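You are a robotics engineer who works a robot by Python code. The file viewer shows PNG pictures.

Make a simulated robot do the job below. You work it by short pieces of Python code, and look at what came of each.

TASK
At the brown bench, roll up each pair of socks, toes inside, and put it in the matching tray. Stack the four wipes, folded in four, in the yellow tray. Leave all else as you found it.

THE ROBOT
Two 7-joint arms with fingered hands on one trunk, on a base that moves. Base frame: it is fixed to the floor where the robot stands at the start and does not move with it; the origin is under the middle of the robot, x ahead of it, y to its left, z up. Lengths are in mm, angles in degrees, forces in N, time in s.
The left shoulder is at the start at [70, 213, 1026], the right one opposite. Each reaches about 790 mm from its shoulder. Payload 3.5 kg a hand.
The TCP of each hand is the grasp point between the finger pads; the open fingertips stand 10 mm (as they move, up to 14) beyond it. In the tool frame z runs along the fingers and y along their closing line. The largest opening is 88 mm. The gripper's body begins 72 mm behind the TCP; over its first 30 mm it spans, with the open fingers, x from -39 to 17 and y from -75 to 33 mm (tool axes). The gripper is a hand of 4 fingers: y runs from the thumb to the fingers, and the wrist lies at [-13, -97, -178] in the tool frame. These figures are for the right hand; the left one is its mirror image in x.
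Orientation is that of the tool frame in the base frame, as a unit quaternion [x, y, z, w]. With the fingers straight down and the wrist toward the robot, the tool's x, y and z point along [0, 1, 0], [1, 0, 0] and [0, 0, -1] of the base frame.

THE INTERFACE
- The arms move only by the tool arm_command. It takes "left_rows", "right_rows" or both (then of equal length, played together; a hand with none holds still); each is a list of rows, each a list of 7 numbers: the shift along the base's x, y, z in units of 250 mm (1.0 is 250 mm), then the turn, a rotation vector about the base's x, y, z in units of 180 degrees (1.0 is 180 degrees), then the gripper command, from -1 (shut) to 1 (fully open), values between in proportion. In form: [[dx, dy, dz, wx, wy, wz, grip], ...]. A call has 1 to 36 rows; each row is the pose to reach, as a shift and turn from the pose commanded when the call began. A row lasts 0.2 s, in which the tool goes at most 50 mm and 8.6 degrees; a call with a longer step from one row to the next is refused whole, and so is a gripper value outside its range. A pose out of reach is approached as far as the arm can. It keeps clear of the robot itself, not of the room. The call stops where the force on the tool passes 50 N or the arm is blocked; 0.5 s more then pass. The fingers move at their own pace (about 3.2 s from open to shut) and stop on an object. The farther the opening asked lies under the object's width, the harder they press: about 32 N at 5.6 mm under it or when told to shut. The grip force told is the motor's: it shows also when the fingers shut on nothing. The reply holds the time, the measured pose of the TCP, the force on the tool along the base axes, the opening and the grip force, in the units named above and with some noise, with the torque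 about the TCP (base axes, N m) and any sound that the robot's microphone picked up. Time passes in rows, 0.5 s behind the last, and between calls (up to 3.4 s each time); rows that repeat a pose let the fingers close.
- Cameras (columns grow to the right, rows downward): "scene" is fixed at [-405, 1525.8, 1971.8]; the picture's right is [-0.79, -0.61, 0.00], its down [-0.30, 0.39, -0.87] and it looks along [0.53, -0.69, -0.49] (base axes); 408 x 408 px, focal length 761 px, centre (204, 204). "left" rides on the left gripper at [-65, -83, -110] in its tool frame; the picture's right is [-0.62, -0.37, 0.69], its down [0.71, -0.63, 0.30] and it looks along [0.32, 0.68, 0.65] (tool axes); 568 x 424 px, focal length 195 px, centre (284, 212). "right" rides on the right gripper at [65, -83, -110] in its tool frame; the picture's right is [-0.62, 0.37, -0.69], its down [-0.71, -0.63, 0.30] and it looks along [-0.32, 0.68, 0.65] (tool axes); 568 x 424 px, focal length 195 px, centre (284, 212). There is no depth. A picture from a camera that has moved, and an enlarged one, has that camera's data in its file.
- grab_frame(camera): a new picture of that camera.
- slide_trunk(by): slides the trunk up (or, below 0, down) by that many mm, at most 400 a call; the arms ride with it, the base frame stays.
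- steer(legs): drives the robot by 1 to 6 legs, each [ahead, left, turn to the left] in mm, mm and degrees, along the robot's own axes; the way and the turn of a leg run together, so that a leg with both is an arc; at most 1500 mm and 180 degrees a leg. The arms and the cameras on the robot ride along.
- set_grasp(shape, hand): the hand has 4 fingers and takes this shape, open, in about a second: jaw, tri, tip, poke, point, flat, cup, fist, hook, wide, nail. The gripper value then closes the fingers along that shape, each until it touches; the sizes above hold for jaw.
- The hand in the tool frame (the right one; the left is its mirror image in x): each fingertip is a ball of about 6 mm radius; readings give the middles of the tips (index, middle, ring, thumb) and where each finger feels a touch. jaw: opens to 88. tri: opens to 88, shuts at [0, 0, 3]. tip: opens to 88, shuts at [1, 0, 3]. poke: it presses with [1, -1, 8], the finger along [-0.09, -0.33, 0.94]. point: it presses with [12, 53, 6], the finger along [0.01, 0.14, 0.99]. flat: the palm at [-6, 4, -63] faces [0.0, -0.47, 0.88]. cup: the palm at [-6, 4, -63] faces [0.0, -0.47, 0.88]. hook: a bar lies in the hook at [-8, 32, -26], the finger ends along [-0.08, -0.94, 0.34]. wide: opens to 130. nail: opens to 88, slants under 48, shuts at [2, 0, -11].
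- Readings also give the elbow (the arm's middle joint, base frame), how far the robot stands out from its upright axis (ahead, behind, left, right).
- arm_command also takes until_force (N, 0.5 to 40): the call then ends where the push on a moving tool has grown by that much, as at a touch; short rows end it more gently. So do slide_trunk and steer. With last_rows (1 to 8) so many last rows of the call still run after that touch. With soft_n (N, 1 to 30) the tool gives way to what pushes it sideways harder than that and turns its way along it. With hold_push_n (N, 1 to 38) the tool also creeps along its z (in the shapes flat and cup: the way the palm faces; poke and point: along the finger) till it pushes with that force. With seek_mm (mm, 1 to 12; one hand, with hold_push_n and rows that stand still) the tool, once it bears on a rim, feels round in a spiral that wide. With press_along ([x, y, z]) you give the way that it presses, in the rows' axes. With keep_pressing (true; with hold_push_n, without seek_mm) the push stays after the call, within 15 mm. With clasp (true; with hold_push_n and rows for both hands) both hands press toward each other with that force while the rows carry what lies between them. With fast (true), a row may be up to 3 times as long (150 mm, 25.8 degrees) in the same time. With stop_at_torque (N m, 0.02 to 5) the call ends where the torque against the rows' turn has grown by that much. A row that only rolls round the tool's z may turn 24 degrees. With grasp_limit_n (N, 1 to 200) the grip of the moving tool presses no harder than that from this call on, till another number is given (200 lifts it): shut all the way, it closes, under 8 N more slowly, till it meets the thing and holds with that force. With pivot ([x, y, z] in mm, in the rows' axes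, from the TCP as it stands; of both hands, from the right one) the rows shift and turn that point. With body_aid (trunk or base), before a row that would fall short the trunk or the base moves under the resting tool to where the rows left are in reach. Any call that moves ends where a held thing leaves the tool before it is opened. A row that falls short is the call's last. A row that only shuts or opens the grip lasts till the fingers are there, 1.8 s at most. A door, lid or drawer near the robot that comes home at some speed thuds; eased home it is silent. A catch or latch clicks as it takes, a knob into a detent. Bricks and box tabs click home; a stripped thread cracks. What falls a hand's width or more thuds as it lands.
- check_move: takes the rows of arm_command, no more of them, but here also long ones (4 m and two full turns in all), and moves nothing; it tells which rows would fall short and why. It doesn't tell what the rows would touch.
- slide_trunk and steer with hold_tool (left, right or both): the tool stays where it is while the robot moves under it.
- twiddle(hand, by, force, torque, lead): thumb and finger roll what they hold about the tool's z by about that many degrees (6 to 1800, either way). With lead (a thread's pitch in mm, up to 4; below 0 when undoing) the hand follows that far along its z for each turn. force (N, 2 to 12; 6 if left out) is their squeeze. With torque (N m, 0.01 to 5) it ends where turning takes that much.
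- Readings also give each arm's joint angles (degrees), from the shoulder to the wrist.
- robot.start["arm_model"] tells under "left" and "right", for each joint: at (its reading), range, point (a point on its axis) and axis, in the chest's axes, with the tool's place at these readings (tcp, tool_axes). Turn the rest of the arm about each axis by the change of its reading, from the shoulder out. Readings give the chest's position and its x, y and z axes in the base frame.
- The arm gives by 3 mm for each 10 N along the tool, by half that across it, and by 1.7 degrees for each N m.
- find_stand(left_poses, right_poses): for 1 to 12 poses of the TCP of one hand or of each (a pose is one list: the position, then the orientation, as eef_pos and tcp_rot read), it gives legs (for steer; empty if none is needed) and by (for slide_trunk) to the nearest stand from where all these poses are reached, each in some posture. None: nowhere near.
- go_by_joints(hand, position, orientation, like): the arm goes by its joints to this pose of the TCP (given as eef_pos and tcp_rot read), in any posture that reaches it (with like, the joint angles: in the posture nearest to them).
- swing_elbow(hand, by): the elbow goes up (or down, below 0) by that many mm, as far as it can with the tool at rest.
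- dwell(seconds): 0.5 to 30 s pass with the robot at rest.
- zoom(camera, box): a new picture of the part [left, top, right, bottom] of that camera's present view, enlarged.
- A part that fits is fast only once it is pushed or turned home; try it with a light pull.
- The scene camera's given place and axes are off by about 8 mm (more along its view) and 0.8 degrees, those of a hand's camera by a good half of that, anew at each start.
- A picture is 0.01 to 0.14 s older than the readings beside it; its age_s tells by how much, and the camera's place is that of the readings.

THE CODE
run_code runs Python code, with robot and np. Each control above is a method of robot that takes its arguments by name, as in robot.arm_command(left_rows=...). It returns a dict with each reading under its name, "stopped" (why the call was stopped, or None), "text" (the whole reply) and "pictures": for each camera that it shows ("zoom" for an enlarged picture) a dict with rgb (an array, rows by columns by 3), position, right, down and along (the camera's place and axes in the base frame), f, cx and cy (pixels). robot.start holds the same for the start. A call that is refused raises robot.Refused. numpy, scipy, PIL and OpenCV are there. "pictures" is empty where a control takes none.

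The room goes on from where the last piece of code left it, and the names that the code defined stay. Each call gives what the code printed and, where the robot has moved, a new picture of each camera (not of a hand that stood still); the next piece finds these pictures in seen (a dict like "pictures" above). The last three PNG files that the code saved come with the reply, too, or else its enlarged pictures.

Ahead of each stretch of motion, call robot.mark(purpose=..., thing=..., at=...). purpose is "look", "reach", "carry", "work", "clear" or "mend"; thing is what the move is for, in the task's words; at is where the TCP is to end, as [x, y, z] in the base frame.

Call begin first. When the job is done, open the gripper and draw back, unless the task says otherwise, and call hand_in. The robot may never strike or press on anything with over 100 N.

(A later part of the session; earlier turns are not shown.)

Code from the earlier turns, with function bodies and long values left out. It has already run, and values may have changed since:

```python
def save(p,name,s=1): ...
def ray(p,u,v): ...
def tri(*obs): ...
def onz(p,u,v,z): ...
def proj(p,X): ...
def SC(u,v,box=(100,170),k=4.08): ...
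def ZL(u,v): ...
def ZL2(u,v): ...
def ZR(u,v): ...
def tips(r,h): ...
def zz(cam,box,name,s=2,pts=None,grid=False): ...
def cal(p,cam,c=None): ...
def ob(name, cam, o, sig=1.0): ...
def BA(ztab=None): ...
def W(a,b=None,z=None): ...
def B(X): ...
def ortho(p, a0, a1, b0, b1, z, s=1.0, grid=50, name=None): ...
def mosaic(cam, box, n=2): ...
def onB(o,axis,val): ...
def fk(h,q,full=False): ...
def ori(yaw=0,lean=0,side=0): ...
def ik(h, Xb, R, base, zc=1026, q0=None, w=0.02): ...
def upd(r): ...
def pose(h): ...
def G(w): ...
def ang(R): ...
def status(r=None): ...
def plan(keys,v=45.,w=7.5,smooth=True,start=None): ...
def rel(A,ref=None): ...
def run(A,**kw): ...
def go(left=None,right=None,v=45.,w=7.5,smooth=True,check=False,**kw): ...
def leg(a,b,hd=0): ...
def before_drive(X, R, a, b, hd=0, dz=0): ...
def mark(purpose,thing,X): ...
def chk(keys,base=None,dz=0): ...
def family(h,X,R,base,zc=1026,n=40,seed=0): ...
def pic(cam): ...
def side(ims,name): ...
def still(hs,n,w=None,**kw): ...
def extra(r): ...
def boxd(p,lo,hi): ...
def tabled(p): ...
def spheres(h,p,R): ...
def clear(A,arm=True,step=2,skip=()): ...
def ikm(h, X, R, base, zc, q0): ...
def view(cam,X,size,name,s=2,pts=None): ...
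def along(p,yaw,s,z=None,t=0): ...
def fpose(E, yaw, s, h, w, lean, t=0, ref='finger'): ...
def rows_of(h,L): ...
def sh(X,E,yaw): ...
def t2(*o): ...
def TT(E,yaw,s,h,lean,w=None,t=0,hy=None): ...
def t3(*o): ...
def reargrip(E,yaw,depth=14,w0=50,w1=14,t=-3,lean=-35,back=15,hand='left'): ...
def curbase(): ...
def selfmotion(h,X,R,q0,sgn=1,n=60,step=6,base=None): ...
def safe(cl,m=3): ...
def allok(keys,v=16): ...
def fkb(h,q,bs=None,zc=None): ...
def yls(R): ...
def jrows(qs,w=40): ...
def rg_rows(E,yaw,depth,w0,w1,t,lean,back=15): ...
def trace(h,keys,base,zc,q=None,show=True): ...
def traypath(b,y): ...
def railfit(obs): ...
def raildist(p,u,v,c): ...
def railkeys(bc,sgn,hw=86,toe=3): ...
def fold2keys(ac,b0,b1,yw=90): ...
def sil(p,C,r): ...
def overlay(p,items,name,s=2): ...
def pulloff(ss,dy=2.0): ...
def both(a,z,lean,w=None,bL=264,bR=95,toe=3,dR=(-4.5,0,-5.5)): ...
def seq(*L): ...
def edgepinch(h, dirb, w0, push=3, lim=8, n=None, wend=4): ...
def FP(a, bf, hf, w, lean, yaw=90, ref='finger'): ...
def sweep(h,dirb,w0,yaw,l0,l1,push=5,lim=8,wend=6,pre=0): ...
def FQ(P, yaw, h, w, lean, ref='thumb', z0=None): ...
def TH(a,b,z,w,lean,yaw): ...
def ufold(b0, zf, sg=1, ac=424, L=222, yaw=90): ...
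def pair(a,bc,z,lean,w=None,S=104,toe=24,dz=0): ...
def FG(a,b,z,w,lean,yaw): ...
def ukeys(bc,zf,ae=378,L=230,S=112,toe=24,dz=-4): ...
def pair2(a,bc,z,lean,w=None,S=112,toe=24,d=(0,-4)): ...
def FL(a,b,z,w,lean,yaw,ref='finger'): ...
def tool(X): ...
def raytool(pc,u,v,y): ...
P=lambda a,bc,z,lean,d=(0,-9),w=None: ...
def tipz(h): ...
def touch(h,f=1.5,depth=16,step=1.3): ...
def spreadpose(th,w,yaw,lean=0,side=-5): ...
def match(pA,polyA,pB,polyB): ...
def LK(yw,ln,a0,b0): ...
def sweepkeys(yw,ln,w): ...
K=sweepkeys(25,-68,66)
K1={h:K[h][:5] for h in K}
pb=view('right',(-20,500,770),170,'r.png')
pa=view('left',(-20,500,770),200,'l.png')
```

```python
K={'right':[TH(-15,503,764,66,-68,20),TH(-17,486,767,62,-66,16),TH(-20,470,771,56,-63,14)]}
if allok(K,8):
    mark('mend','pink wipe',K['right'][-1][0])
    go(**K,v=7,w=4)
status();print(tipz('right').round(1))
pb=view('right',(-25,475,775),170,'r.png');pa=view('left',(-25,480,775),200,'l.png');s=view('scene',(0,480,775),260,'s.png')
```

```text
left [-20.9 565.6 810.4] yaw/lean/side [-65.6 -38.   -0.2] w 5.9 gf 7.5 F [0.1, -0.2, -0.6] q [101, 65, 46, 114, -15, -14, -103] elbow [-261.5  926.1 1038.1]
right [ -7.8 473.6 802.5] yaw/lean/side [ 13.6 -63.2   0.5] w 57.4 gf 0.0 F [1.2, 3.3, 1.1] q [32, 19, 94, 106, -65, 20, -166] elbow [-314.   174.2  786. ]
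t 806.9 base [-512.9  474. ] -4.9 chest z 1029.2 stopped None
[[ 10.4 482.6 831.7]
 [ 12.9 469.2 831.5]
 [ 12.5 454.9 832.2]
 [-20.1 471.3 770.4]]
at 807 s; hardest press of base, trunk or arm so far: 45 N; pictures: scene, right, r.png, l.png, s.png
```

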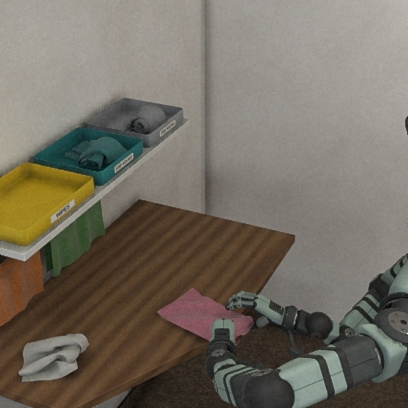

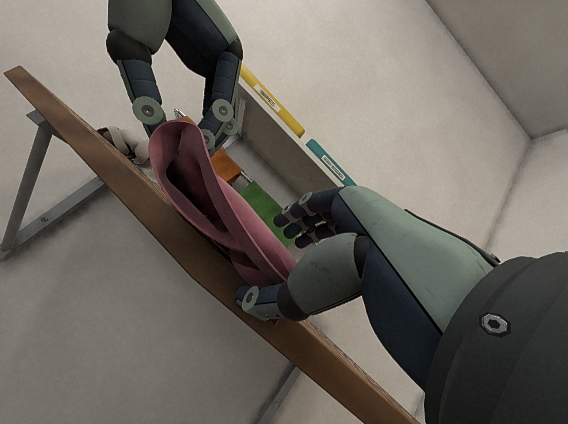

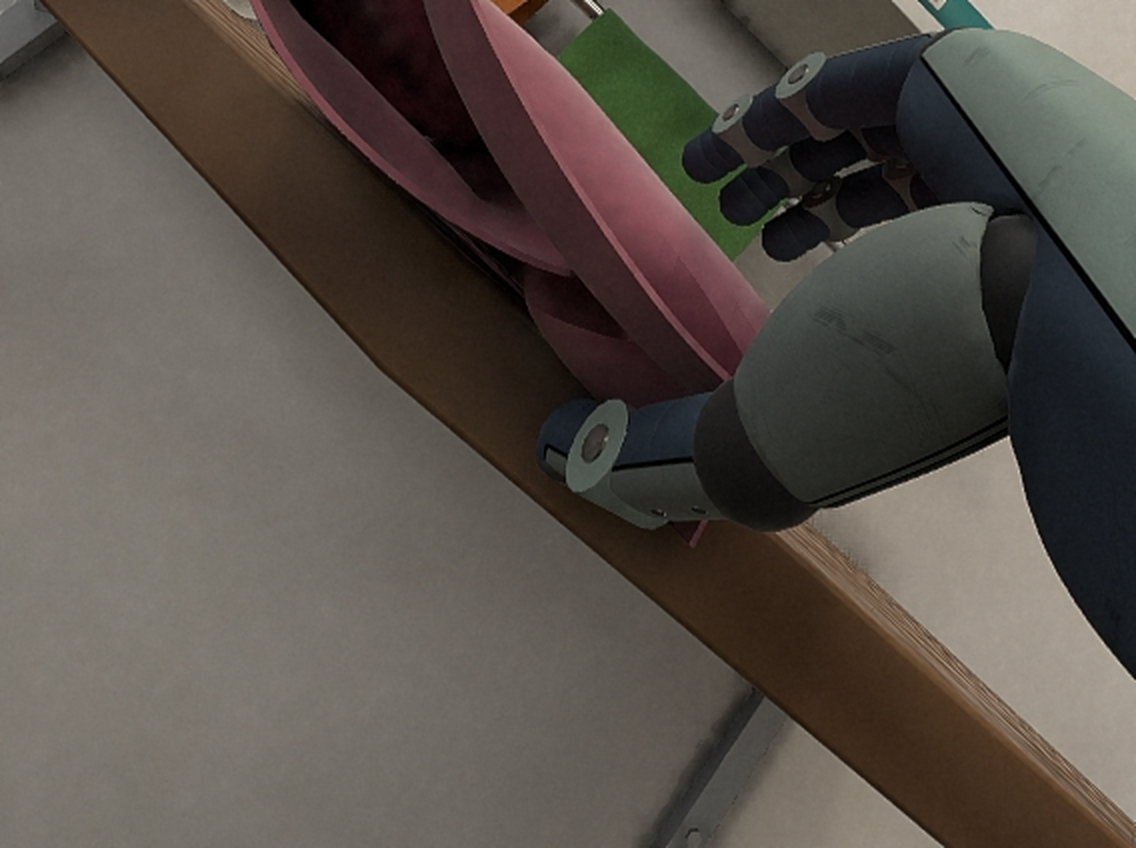

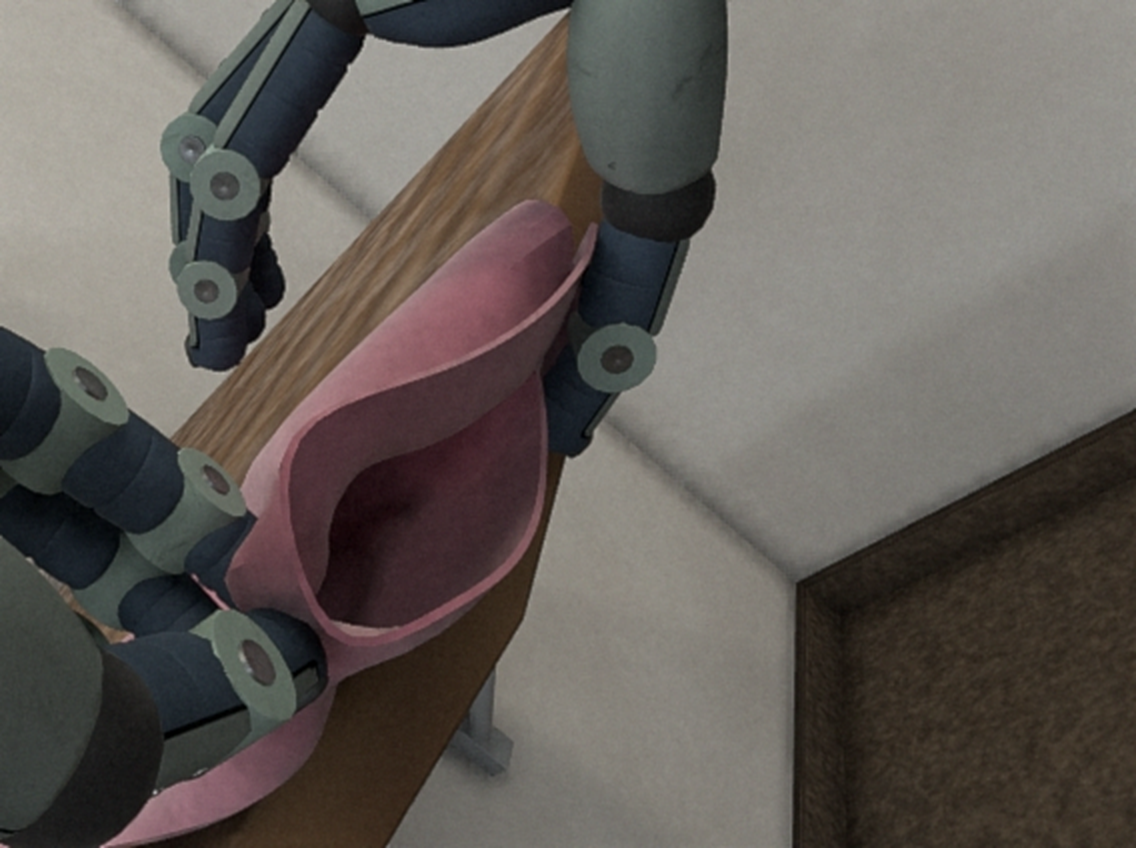

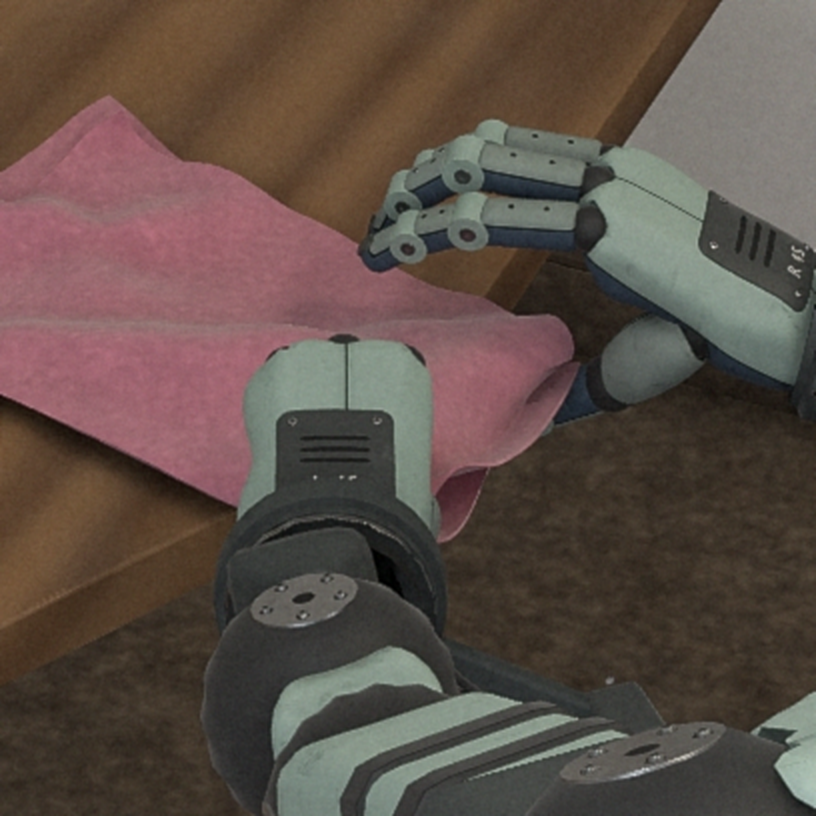

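```python
K={'right':[TH(-20,452,773,56,-63,15),TH(-30,430,773,56,-63,17),TH(-70,412,760,50,-64,20),TH(-105,420,722,30,-68,22)],
   'left':[((-24,566,809),ori(-60,-34),None),((-30,567,807),ori(-52,-28),None),((-38,569,804),ori(-46,-25),None),((-40,569,803),ori(-44,-25),None)]}
if allok(K,10):
    mark('mend','pink wipe',K['right'][-1][0])
    go(**K,v=[8,9,16,20],w=5)
status()
pb=view('right',(-25,480,770),170,'r.png');pa=view('left',(-30,490,775),200,'l.png');s=view('scene',(0,480,775),300,'s.png')
```

```text
left [-40.1 569.  802.6] yaw/lean/side [-44.3 -25.   -0.1] w 5.9 gf 8.0 F [0.1, -0.6, -0.5] q [109, 66, 45, 131, 0, 23, -91] elbow [-266.2  928.2 1056.2]
right [-100.6  421.7  743.4] yaw/lean/side [ 22.  -67.7   0.3] w 33.5 gf 4.3 F [0.9, 3.1, 1.4] q [22, 35, 86, 111, -68, -3, -158] elbow [-382.3  102.9  788.9]
t 809.8 base [-512.9  474. ] -4.9 chest z 1029.3 stopped None
at 810 s; hardest press of base, trunk or arm so far: 45 N; pictures: scene, right, left, r.png, l.png, s.png
```

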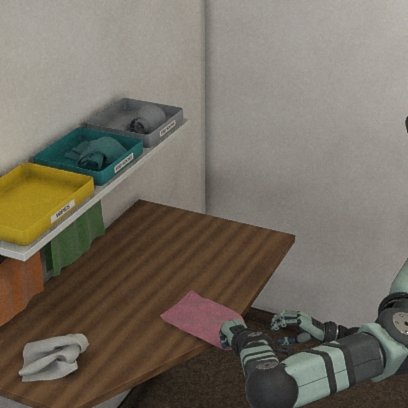

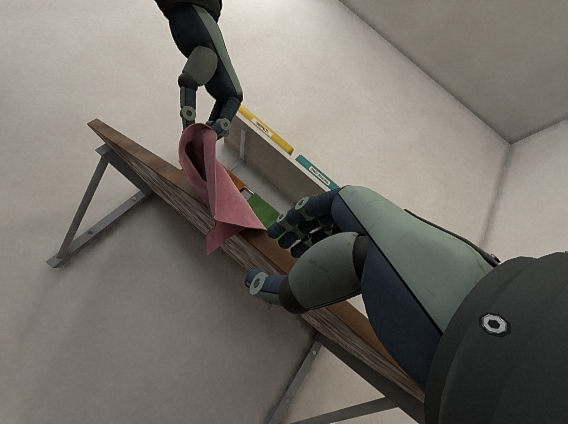

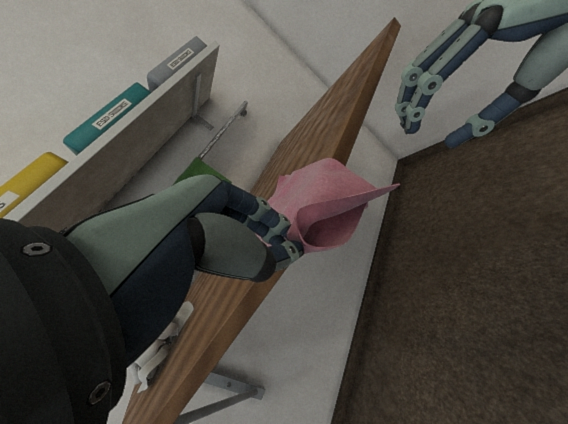

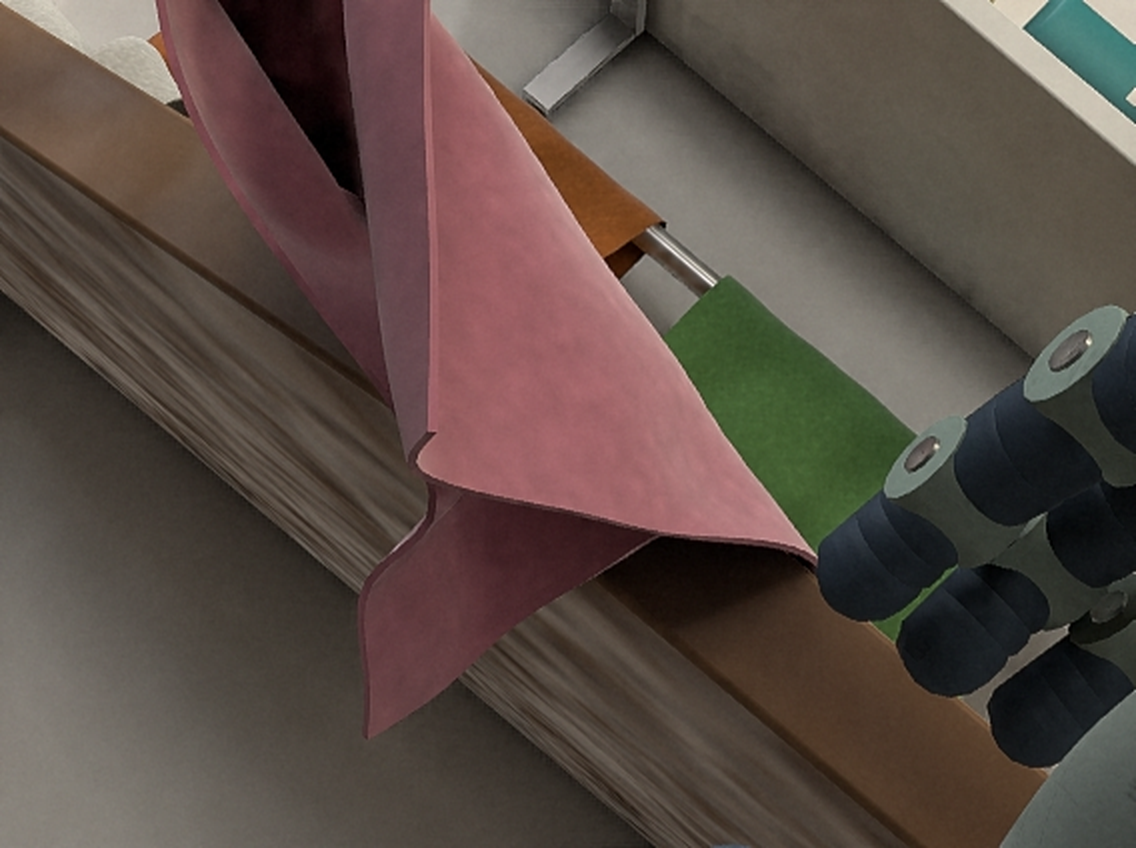

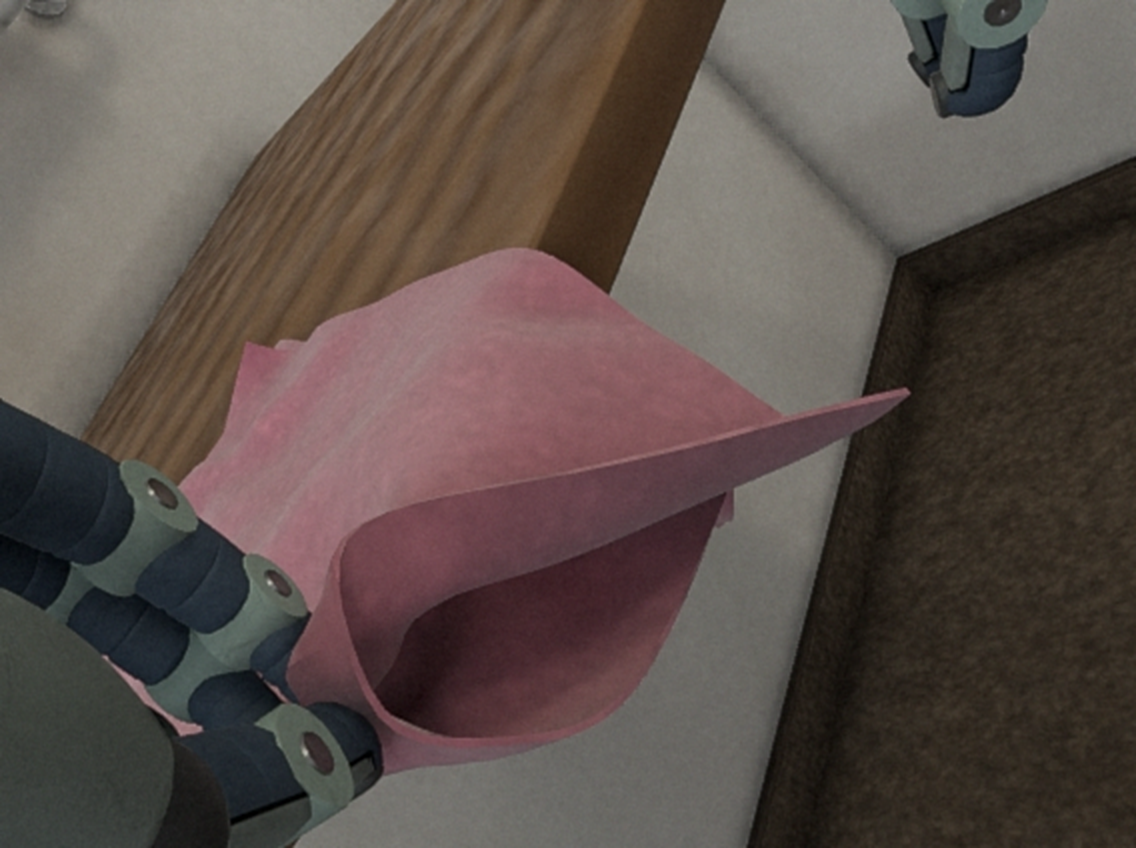

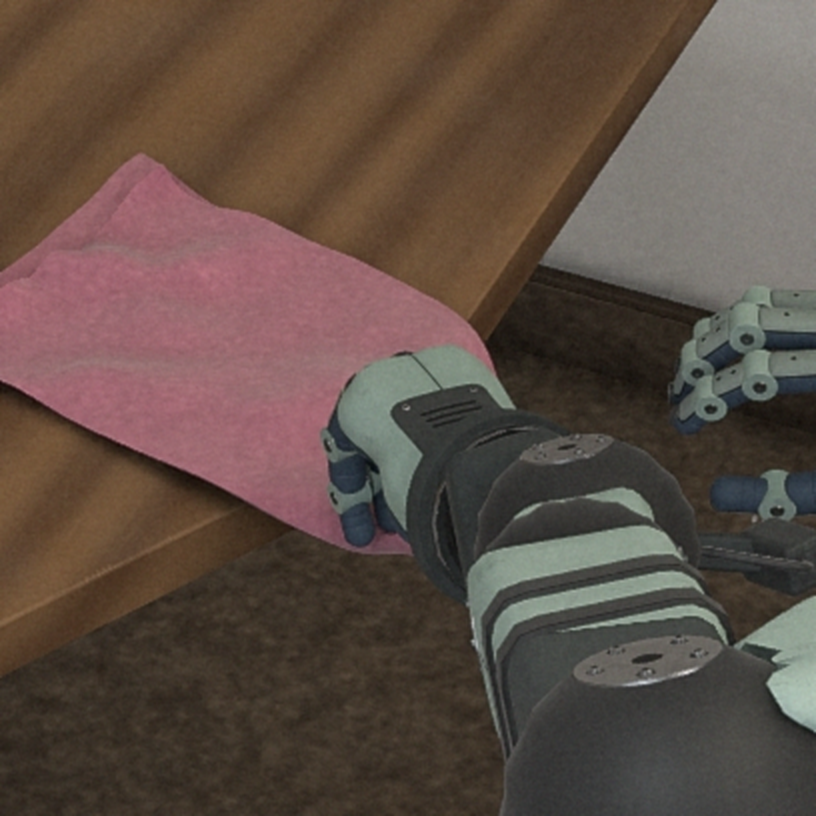

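```python
print('inner corner',t3((pb,432,433),(pa,908,392)))
print('outer corner',t3((pb,368,738),(pa,722,527)),t3((pb,368,738),(pa,733,515)))
print('outer kink',t3((pb,365,590),(pa,733,500)))
for a in(-10,-20,-30,-40): print(a,onB((pb,368/2,738/2),0,a),onB((pb,660/2,537/2),0,a))
print('inner hem at edge',onB((pb,800/2,552/2),0,-2))
print('inner hem');match(pa,[(780,413),(690,345),(610,292),(550,255)],pb,[(432,433),(417,465),(470,495),(660,535),(760,542),(815,562)])
print('outer front');match(pa,[(470,740),(610,715),(670,640),(715,540)],pb,[(165,20),(200,140),(240,205),(310,300),(385,400),(432,490),(430,520),(365,590)])
```

```text
inner corner (array([-75.5, 479.6, 748.1]), [0.9, 0.9])
outer corner (array([-14.3, 470.9, 718.2]), [0.7, 0.7]) (array([-17.8, 469.8, 718.8]), [1.5, 1.5])
outer kink (array([-32.9, 481.3, 733.8]), [2.4, 2.4])
-10 [-10.  472.2 717.6] [-10.  460.2 769.3]
-20 [-20.  470.5 717.7] [-20.  459.  767.2]
-30 [-30.  468.8 717.7] [-30.  457.8 765. ]
-40 [-40.  467.1 717.8] [-40.  456.6 762.9]
inner hem at edge [ -2.  441.6 784.6]
inner hem
(780, 413) (array([-52. , 475.4, 749.6]), [0.2, 0.2]) 33
(690, 345) (array([-37.4, 462. , 761.1]), [0.4, 0.4]) 44
(610, 292) (array([-23.1, 450. , 773.4]), [0.2, 0.2]) 59
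(550, 255) (array([-10.2, 439.9, 782.2]), [0.1, 0.1]) 76
outer front
(470, 740) (array([-22.5, 549.2, 766.2]), [0.1, 0.1]) 16
(610, 715) (array([-52.5, 545.6, 765.7]), [0.1, 0.1]) 6
(670, 640) (array([-51.8, 528.1, 758.3]), [0.1, 0.1]) 22
(715, 540) (array([-49.3, 504.7, 753.1]), [0.1, 0.1]) 39
at 810 s; hardest press of base, trunk or arm so far: 45 N; pictures: none, as the robot has not moved
```

```python
K={'right':[TH(-100,400,790,24,-55,22),TH(-20,425,825,16,-40,22),TH(32,462,815,12,-34,22),TH(34,464,797,12,-34,22)]}
if allok(K,25):
    mark('mend','pink wipe',K['right'][-1][0])
    go(**K,v=[30,30,25,10],w=7)
    touch('right',2.0,12,1.0)
    p=B(pose('right')[0]);pL=B(pose('left')[0])
    K={'right':[(p+[20,-6,-0.2],None,None),(p+[40,-12,-0.2],None,None)],
       'left':[(pL+[19,-7,0],None,None),(pL+[38,-14,0],None,None)]}
    if allok(K,10):
        mark('mend','pink wipe',K['left'][-1][0])
        go(**K,v=10,w=5)
status()
pa=view('left',(-10,480,780),200,'l.png');s=view('scene',(40,470,780),340,'s.png');pb=view('right',(10,480,790),300,'r.png')
```

```text
STOP: stopped in row 12 (right hand): the force on the tool changed by as much as was asked; the commanded pose now lies on the row's line, as far along as the tool got
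right [ 42.3 467.  796.4] [0.6, 2.7, 1.5] [801.2 800.1 803.8 788. ]
left [ -2.8 554.6 803. ] yaw/lean/side [-44.3 -25.   -0.1] w 5.9 gf 8.5 F [-0.3, -0.5, -0.3] q [108, 58, 47, 123, -1, 21, -86] elbow [-236.7  905.8 1065. ]
right [ 81.8 455.7 796.4] yaw/lean/side [ 21.8 -34.2  -0. ] w 11.0 gf 0.1 F [-0.3, 2.3, 2.8] q [59, 28, 103, 100, 2, 47, -110] elbow [-234.7  123.5  894. ]
t 816.9 base [-512.9  474. ] -4.9 chest z 1029.4 stopped None
at 817 s; hardest press of base, trunk or arm so far: 45 N; pictures: scene, right, left, l.png, s.png, r.png
```

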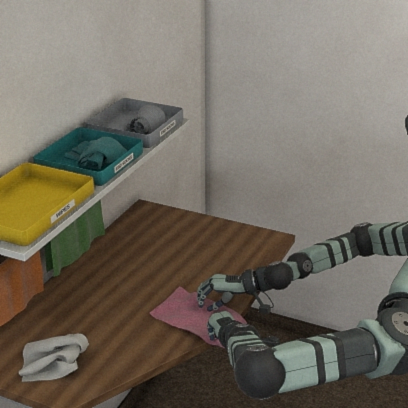

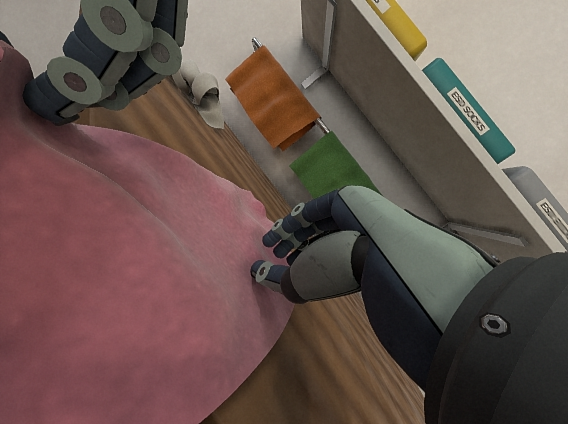

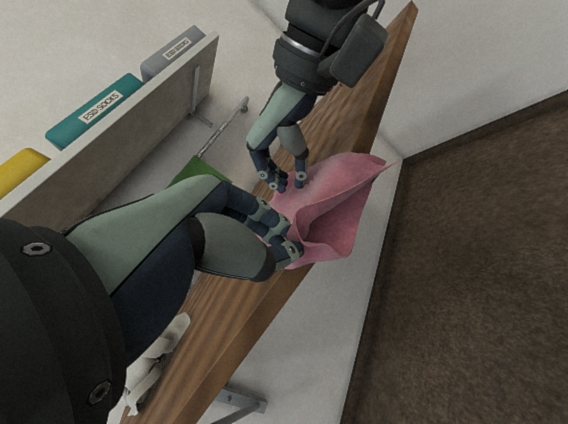

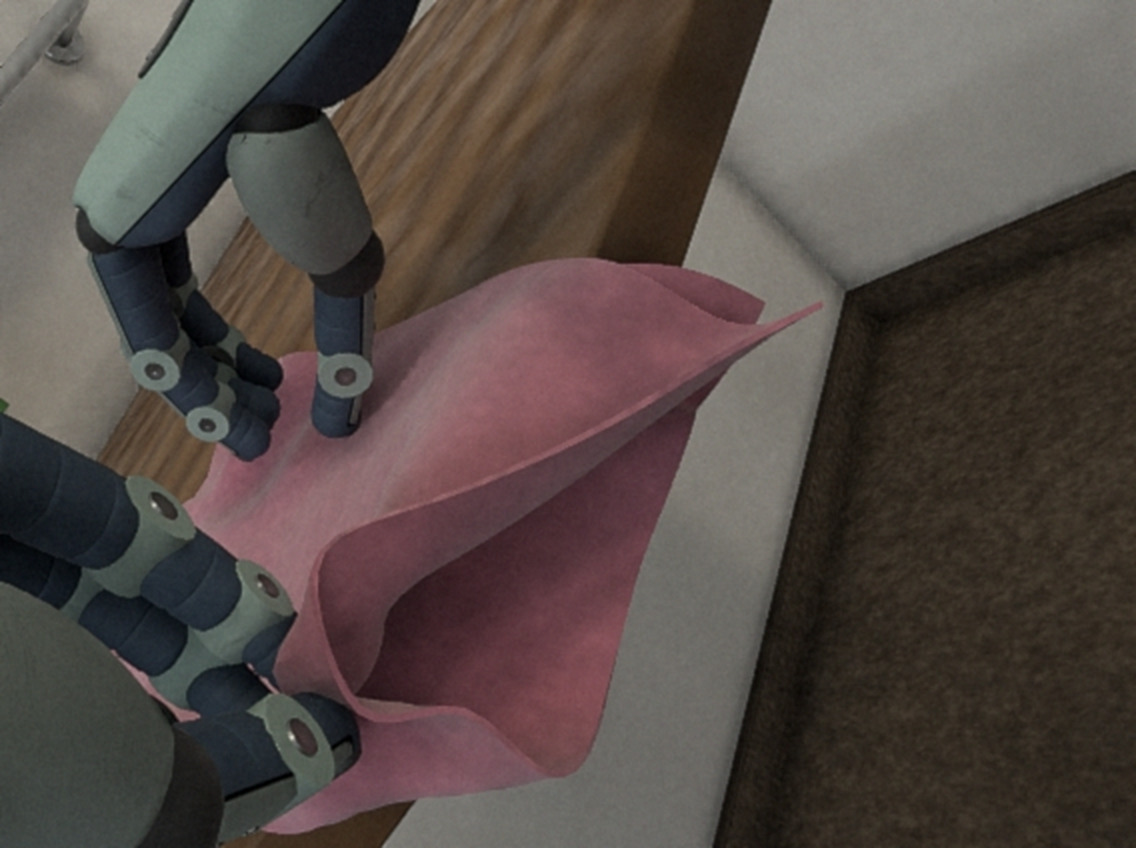

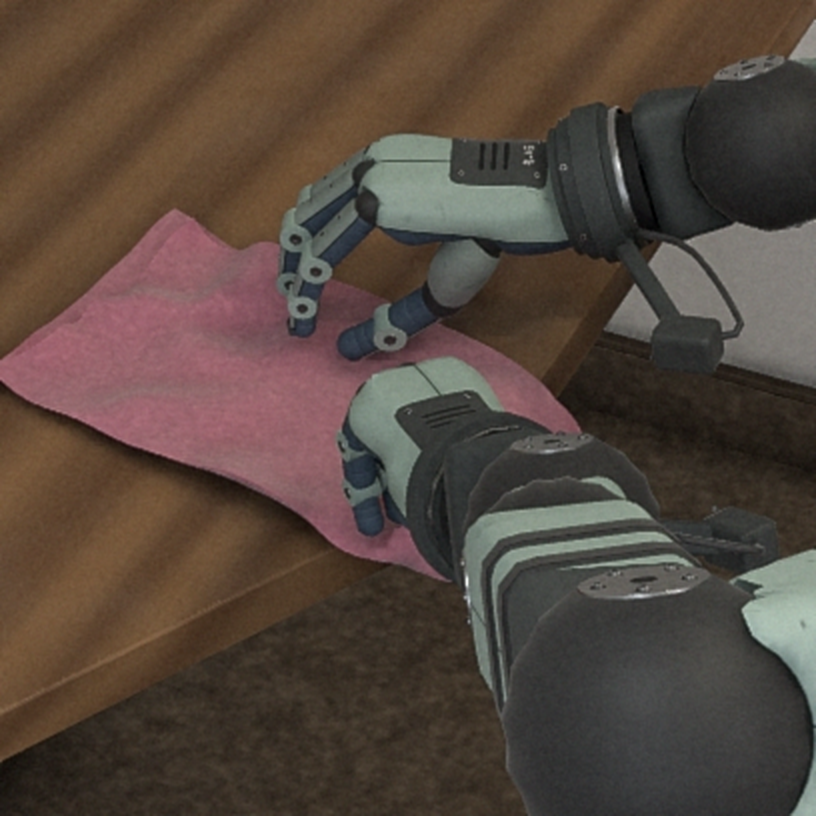

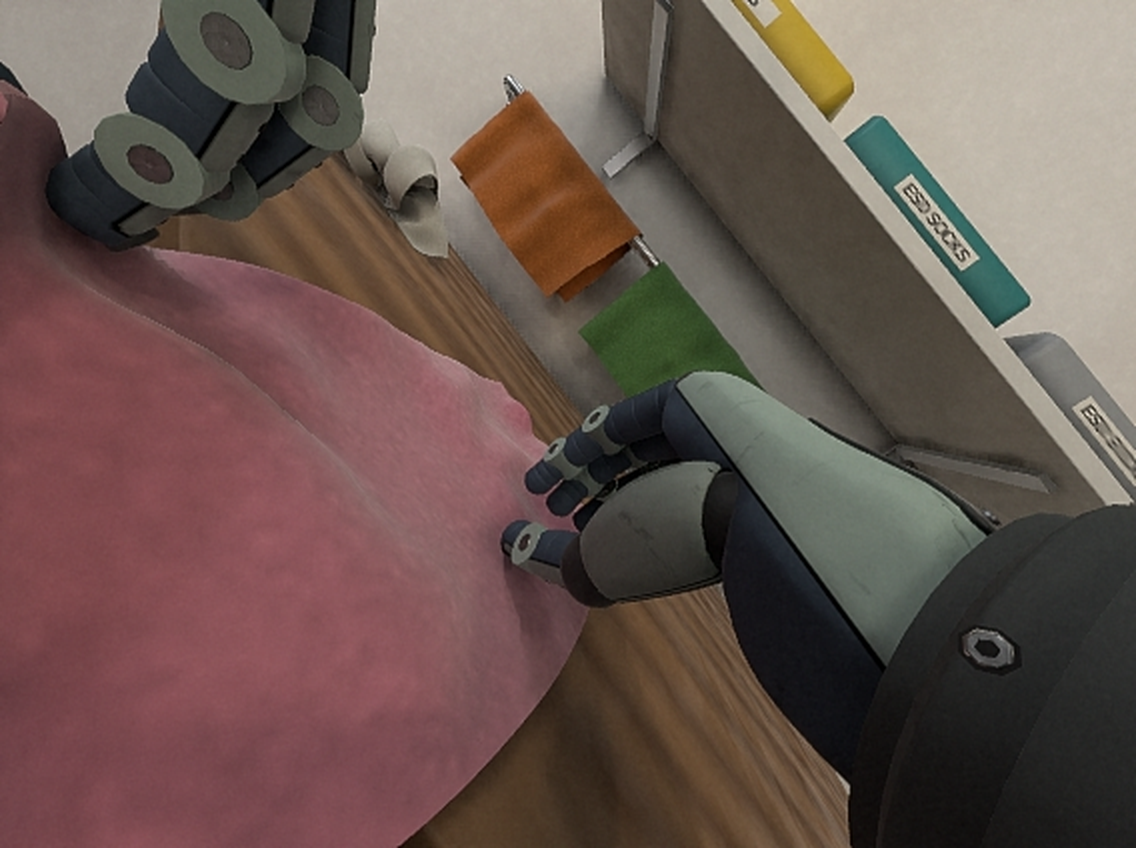

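```python
K={'right':[TH(70,440,815,20,-34,22),TH(-20,395,820,50,-42,20),TH(-65,390,780,64,-52,20),TH(-60,405,728,72,-58,18)]}
if allok(K,25):
    mark('mend','pink wipe',K['right'][-1][0])
    go(**K,v=[16,35,30,22],w=7)
status()
pa=view('left',(-15,470,775),200,'l.png');pb=view('right',(-20,470,775),190,'r.png');s=view('scene',(40,470,780),340,'s.png')
```

```text
left [ -2.3 554.9 803. ] yaw/lean/side [-44.3 -25.   -0.1] w 5.9 gf 7.3 F [-0.3, -0.3, -0.4] q [108, 58, 47, 123, -1, 21, -86] elbow [-236.7  905.8 1065. ]
right [-40.4 410.5 765.1] yaw/lean/side [ 18.6 -57.6  -0.5] w 60.8 gf 0.1 F [1.0, 3.1, 1.2] q [31, 36, 91, 116, -61, 19, -158] elbow [-344.9   95.9  809. ]
t 819.4 base [-512.9  474. ] -4.9 chest z 1029.1 stopped None
at 819 s; hardest press of base, trunk or arm so far: 45 N; pictures: scene, right, l.png, r.png, s.png
```

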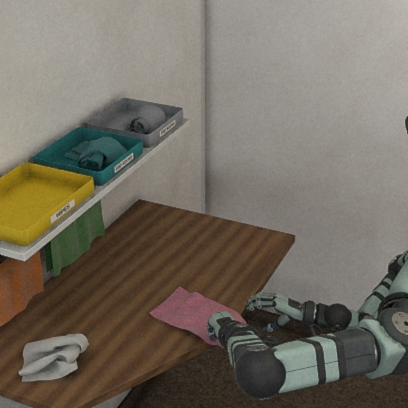

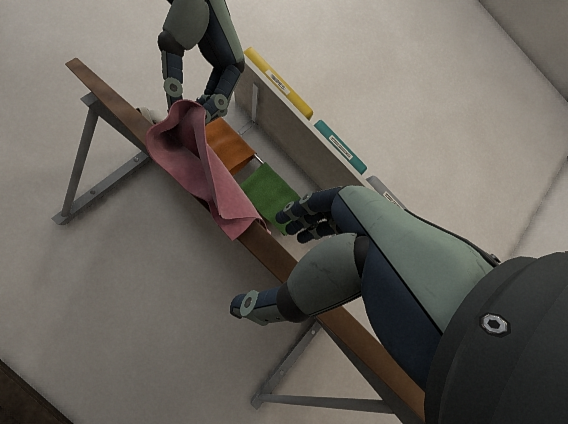

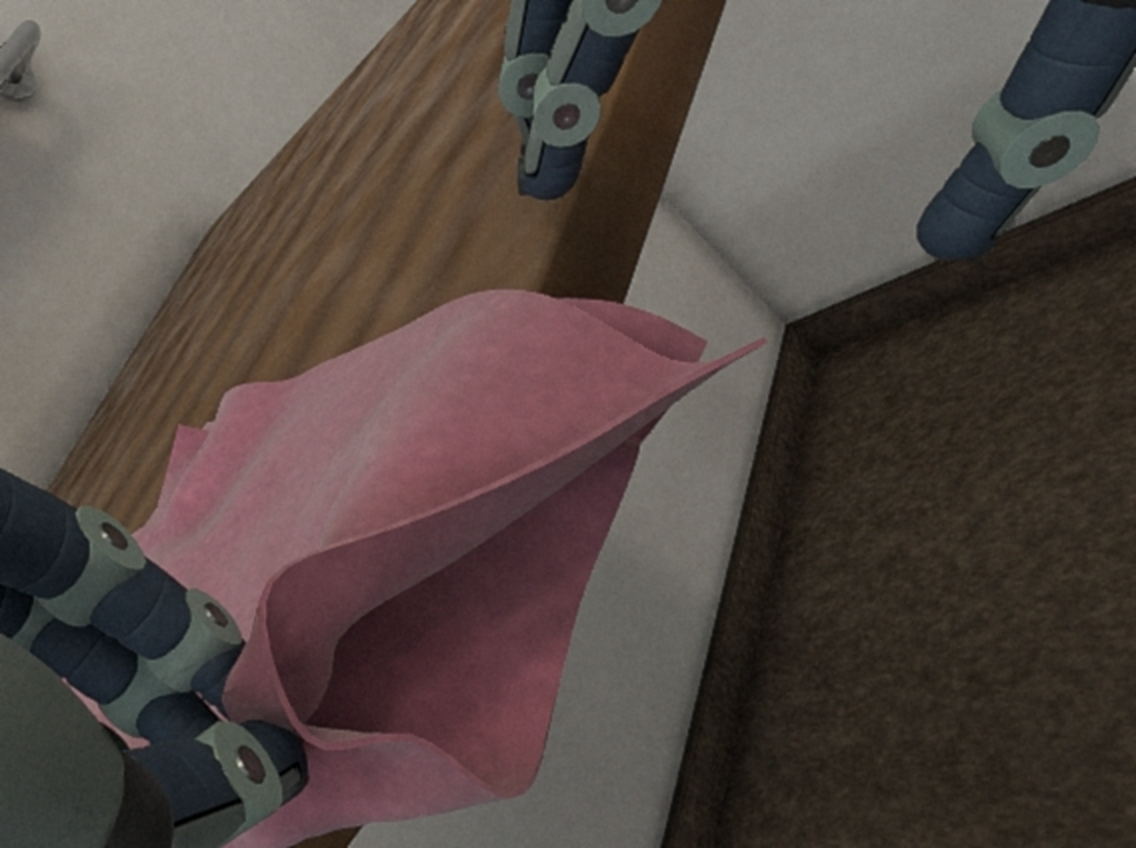

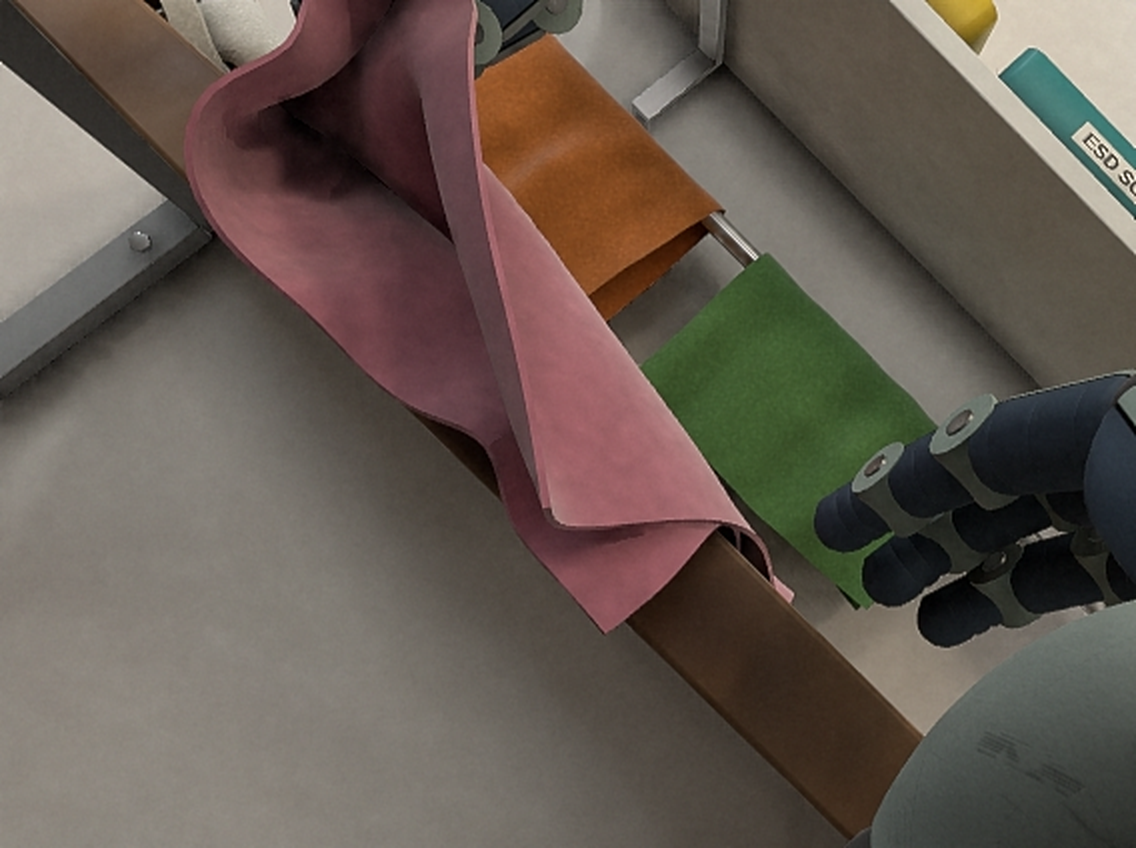

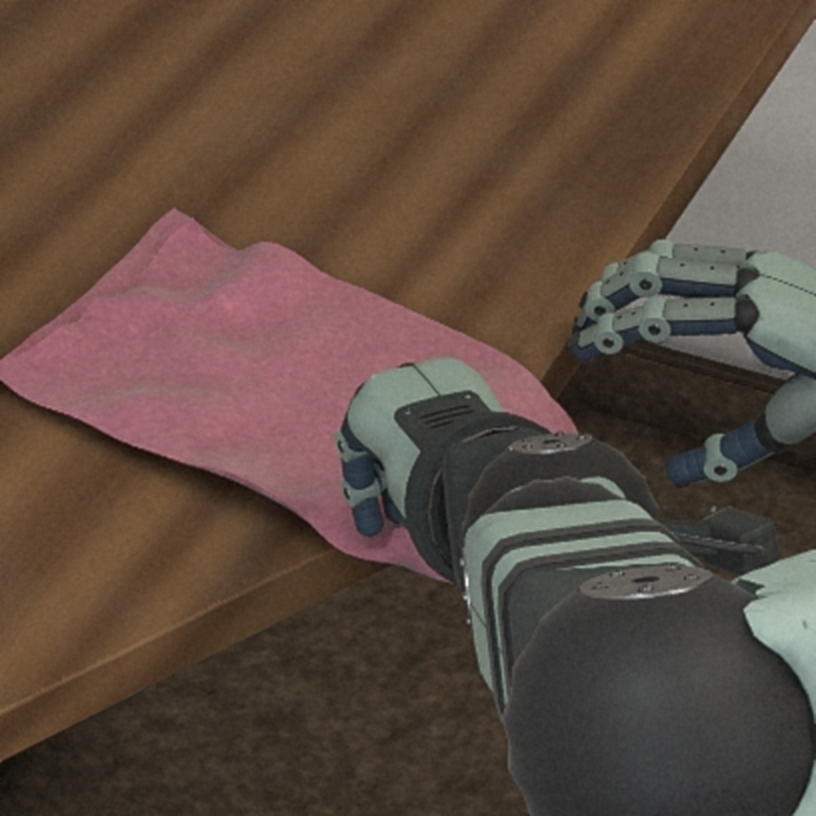

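```python
print('inner corner',t3((pb,547,508),(pa,765,340)))
print('outer corner',t3((pb,606,633),(pa,707,343)))
print('outer hem at edge',onB((pb,719/2,527/2),0,0),'inner',onB((pb,735/2,523/2),0,0))
print('outer front');match(pa,[(530,790),(560,680),(590,570),(635,470)],pb,[(195,110),(190,180),(230,250),(320,325),(400,400),(480,440),(500,500),(540,565),(606,633)])
print('inner front');match(pa,[(330,550),(430,512),(550,462),(680,390)],pb,[(473,20),(480,170),(510,340),(547,508)])
```

```text
inner corner (array([-44.8, 456.4, 763.9]), [1.5, 1.5])
outer corner (array([-24.7, 438.6, 755.9]), [1.3, 1.3])
outer hem at edge [  0.  440.1 783. ] inner [  0.  438.5 785.8]
outer front
(530, 790) (array([-13. , 537.1, 756.6]), [0.1, 0.1]) 18
(560, 680) (array([-13. , 515.7, 757.4]), [0.1, 0.1]) 29
(590, 570) (array([-13.7, 492.7, 758.7]), [0.1, 0.1]) 41
(635, 470) (array([-17. , 469.4, 758.1]), [0.1, 0.1]) 59
inner front
(330, 550) (array([-26.4, 531.7, 814.7]), [1.7, 1.7]) 0
(430, 512) (array([-38.6, 524.4, 810.2]), [0.8, 0.8]) 0
(550, 462) (array([-51.9, 516.4, 805.5]), [0.0, 0.0]) 0
(680, 390) (array([-65.5, 507.5, 801.5]), [0.3, 0.3]) 0
at 819 s; hardest press of base, trunk or arm so far: 45 N; pictures: none, as the robot has not moved
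```

```python
b=464
K={'right':[TH(-40,440,727,74,-54,18),TH(-18,b,733,76,-50,18),TH(-7.5,b,735,78,-49,18),TH(-9,b,750,64,-48,18),TH(-11,b,765,48,-47,18),TH(-12.5,b,778,36,-47,18),TH(-12,b,788,26,-44,18),TH(-10,b,790,16,-38,18),TH(-8.5,b,792,2,-30,18)]}
if allok(K,8):
    mark('mend','pink wipe',K['right'][-1][0])
    go(right=K['right'][:3],v=[20,16,8],w=6)
    go(right=K['right'][3:],v=4.5,w=3,grasp_limit_n=8)
    still(['right'],2,0,grasp_limit_n=8)
status();print(tipz('right').round(1))
pa=view('left',(-10,470,790),170,'l.png');pb=view('right',(-10,470,795),130,'r.png')
```

```text
left [ -2.2 555.2 803. ] yaw/lean/side [-44.3 -25.   -0.1] w 5.9 gf 8.2 F [-0.1, -0.2, -0.3] q [108, 58, 47, 123, -1, 21, -86] elbow [-237.6  905.9 1065. ]
right [ -4.1 465.1 797.7] yaw/lean/side [ 17.9 -30.1   0.2] w 2.9 gf 8.5 F [0.8, 2.6, 0.9] q [40, 25, 113, 118, -14, 66, -137] elbow [-282.8  140.9  823. ]
t 825.2 base [-512.9  474. ] -4.9 chest z 1029.2 stopped None
[[-5.000e-01  4.718e+02  7.978e+02]
 [ 4.100e+00  4.582e+02  7.972e+02]
 [ 3.800e+00  4.435e+02  7.973e+02]
 [-9.100e+00  4.635e+02  7.924e+02]]
at 825 s; hardest press of base, trunk or arm so far: 45 N; pictures: scene, right, l.png, r.png
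```

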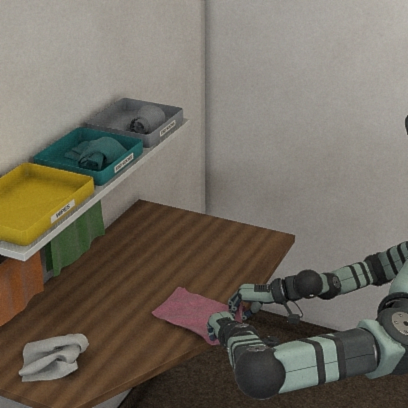

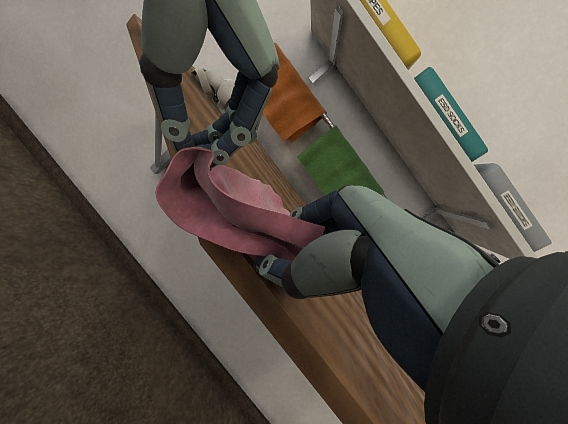

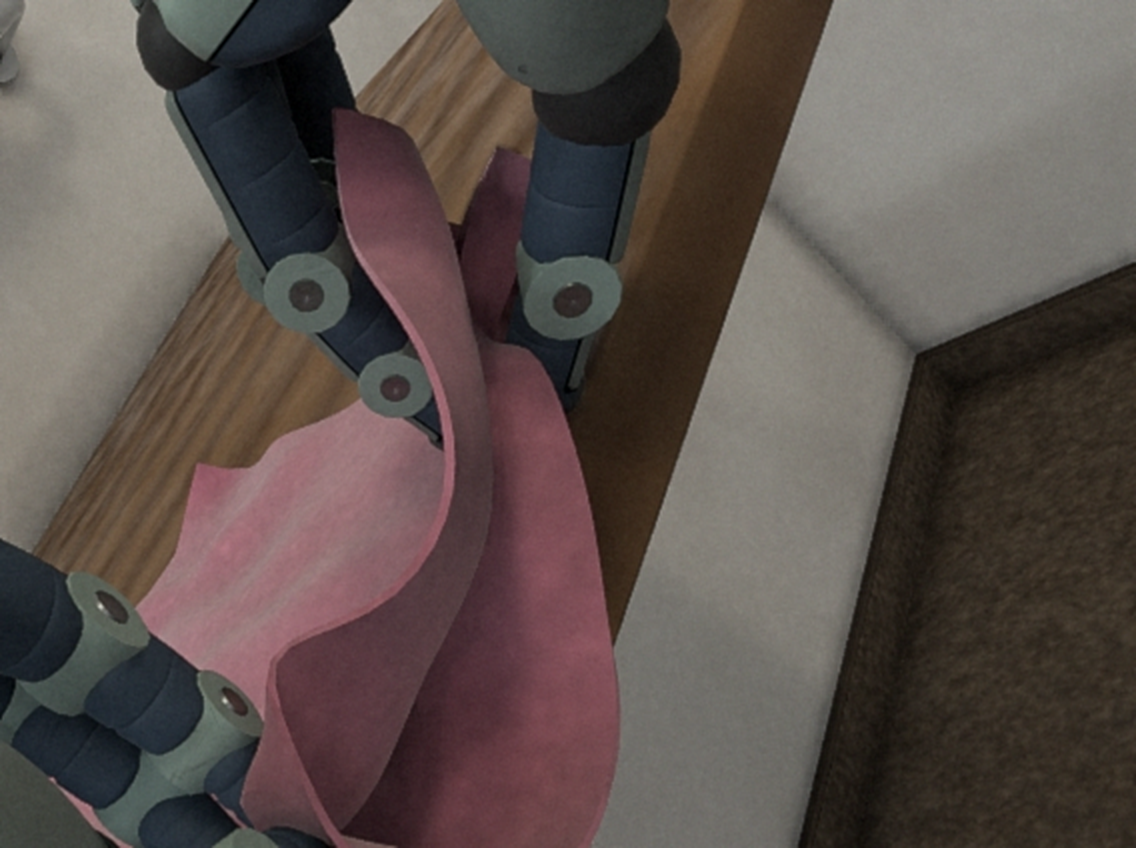

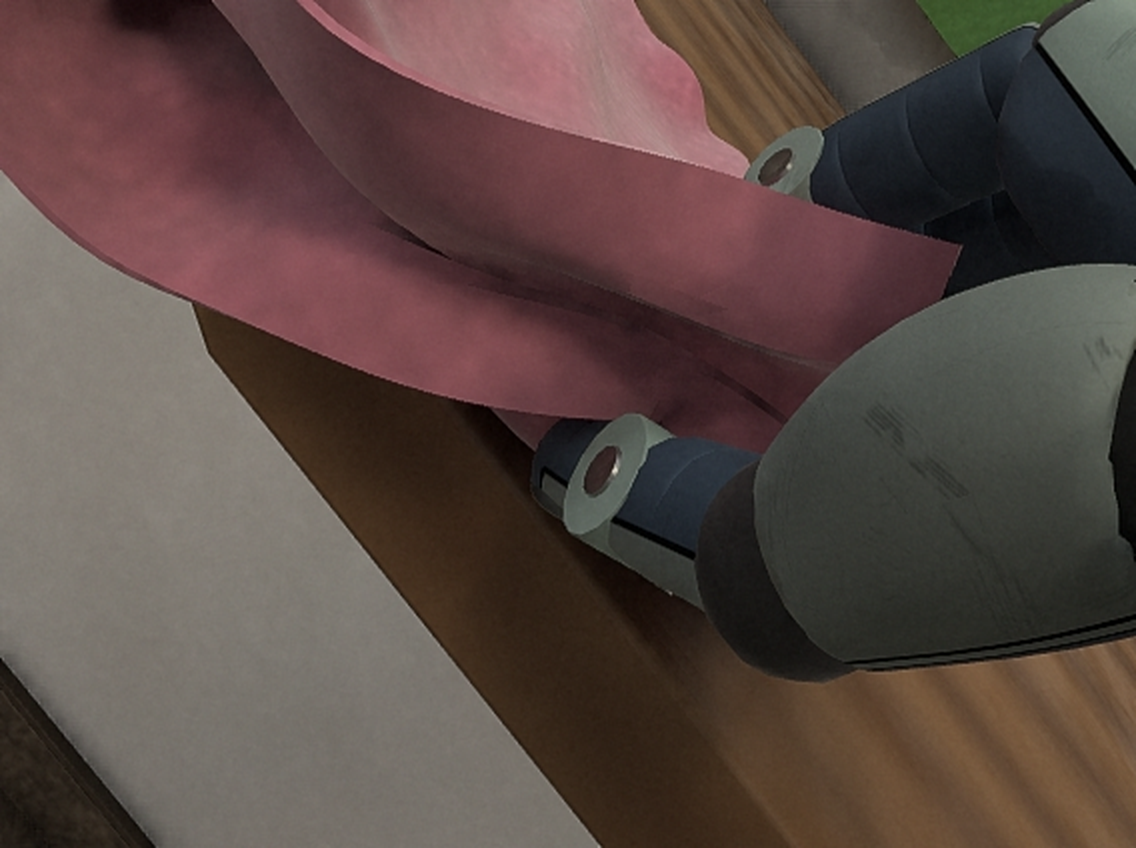

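```python
def PP(a,bc,z,lean,S=97,dz=-10,yl=-38,yr=22,da=0,w=None):
    return {'left':((a,bc+S/2,z),ori(yl,lean),w),'right':((a+da,bc-S/2,z+dz),ori(yr,lean),w)}
K=seq(PP(15,508,840,-28,S=93,dz=-7,yl=-42,yr=19),PP(55,500,930,-30,S=96),PP(80,495,1020,-30),PP(85,495,1070,-30))
if allok(K,25):
    mark('carry','pink wipe',K['left'][-1][0])
    go(**K,v=[14,24,26,22],w=6)
status()
s=view('scene',(85,495,950),340,'s.png')
pa=view('left',(85,495,990),300,'l.png');pb=view('right',(85,495,990),300,'r.png')
```

```text
left [  84.7  543.4 1069.5] yaw/lean/side [-38.1 -29.9  -0.1] w 5.9 gf 8.4 F [-0.1, -0.6, -0.7] q [138, 47, 61, 103, 29, -1, -55] elbow [-251.5  864.1 1183.9]
right [  84.   446.6 1060.3] yaw/lean/side [ 22.2 -30.    0. ] w 2.9 gf 7.8 F [0.6, 2.3, 0.7] q [94, 18, 128, 91, 73, 39, -64] elbow [-183.4  161.7 1067. ]
t 828.9 base [-512.9  474. ] -4.9 chest z 1029.8 stopped None
at 830 s; hardest press of base, trunk or arm so far: 45 N; pictures: scene, right, left, s.png, l.png, r.png
```

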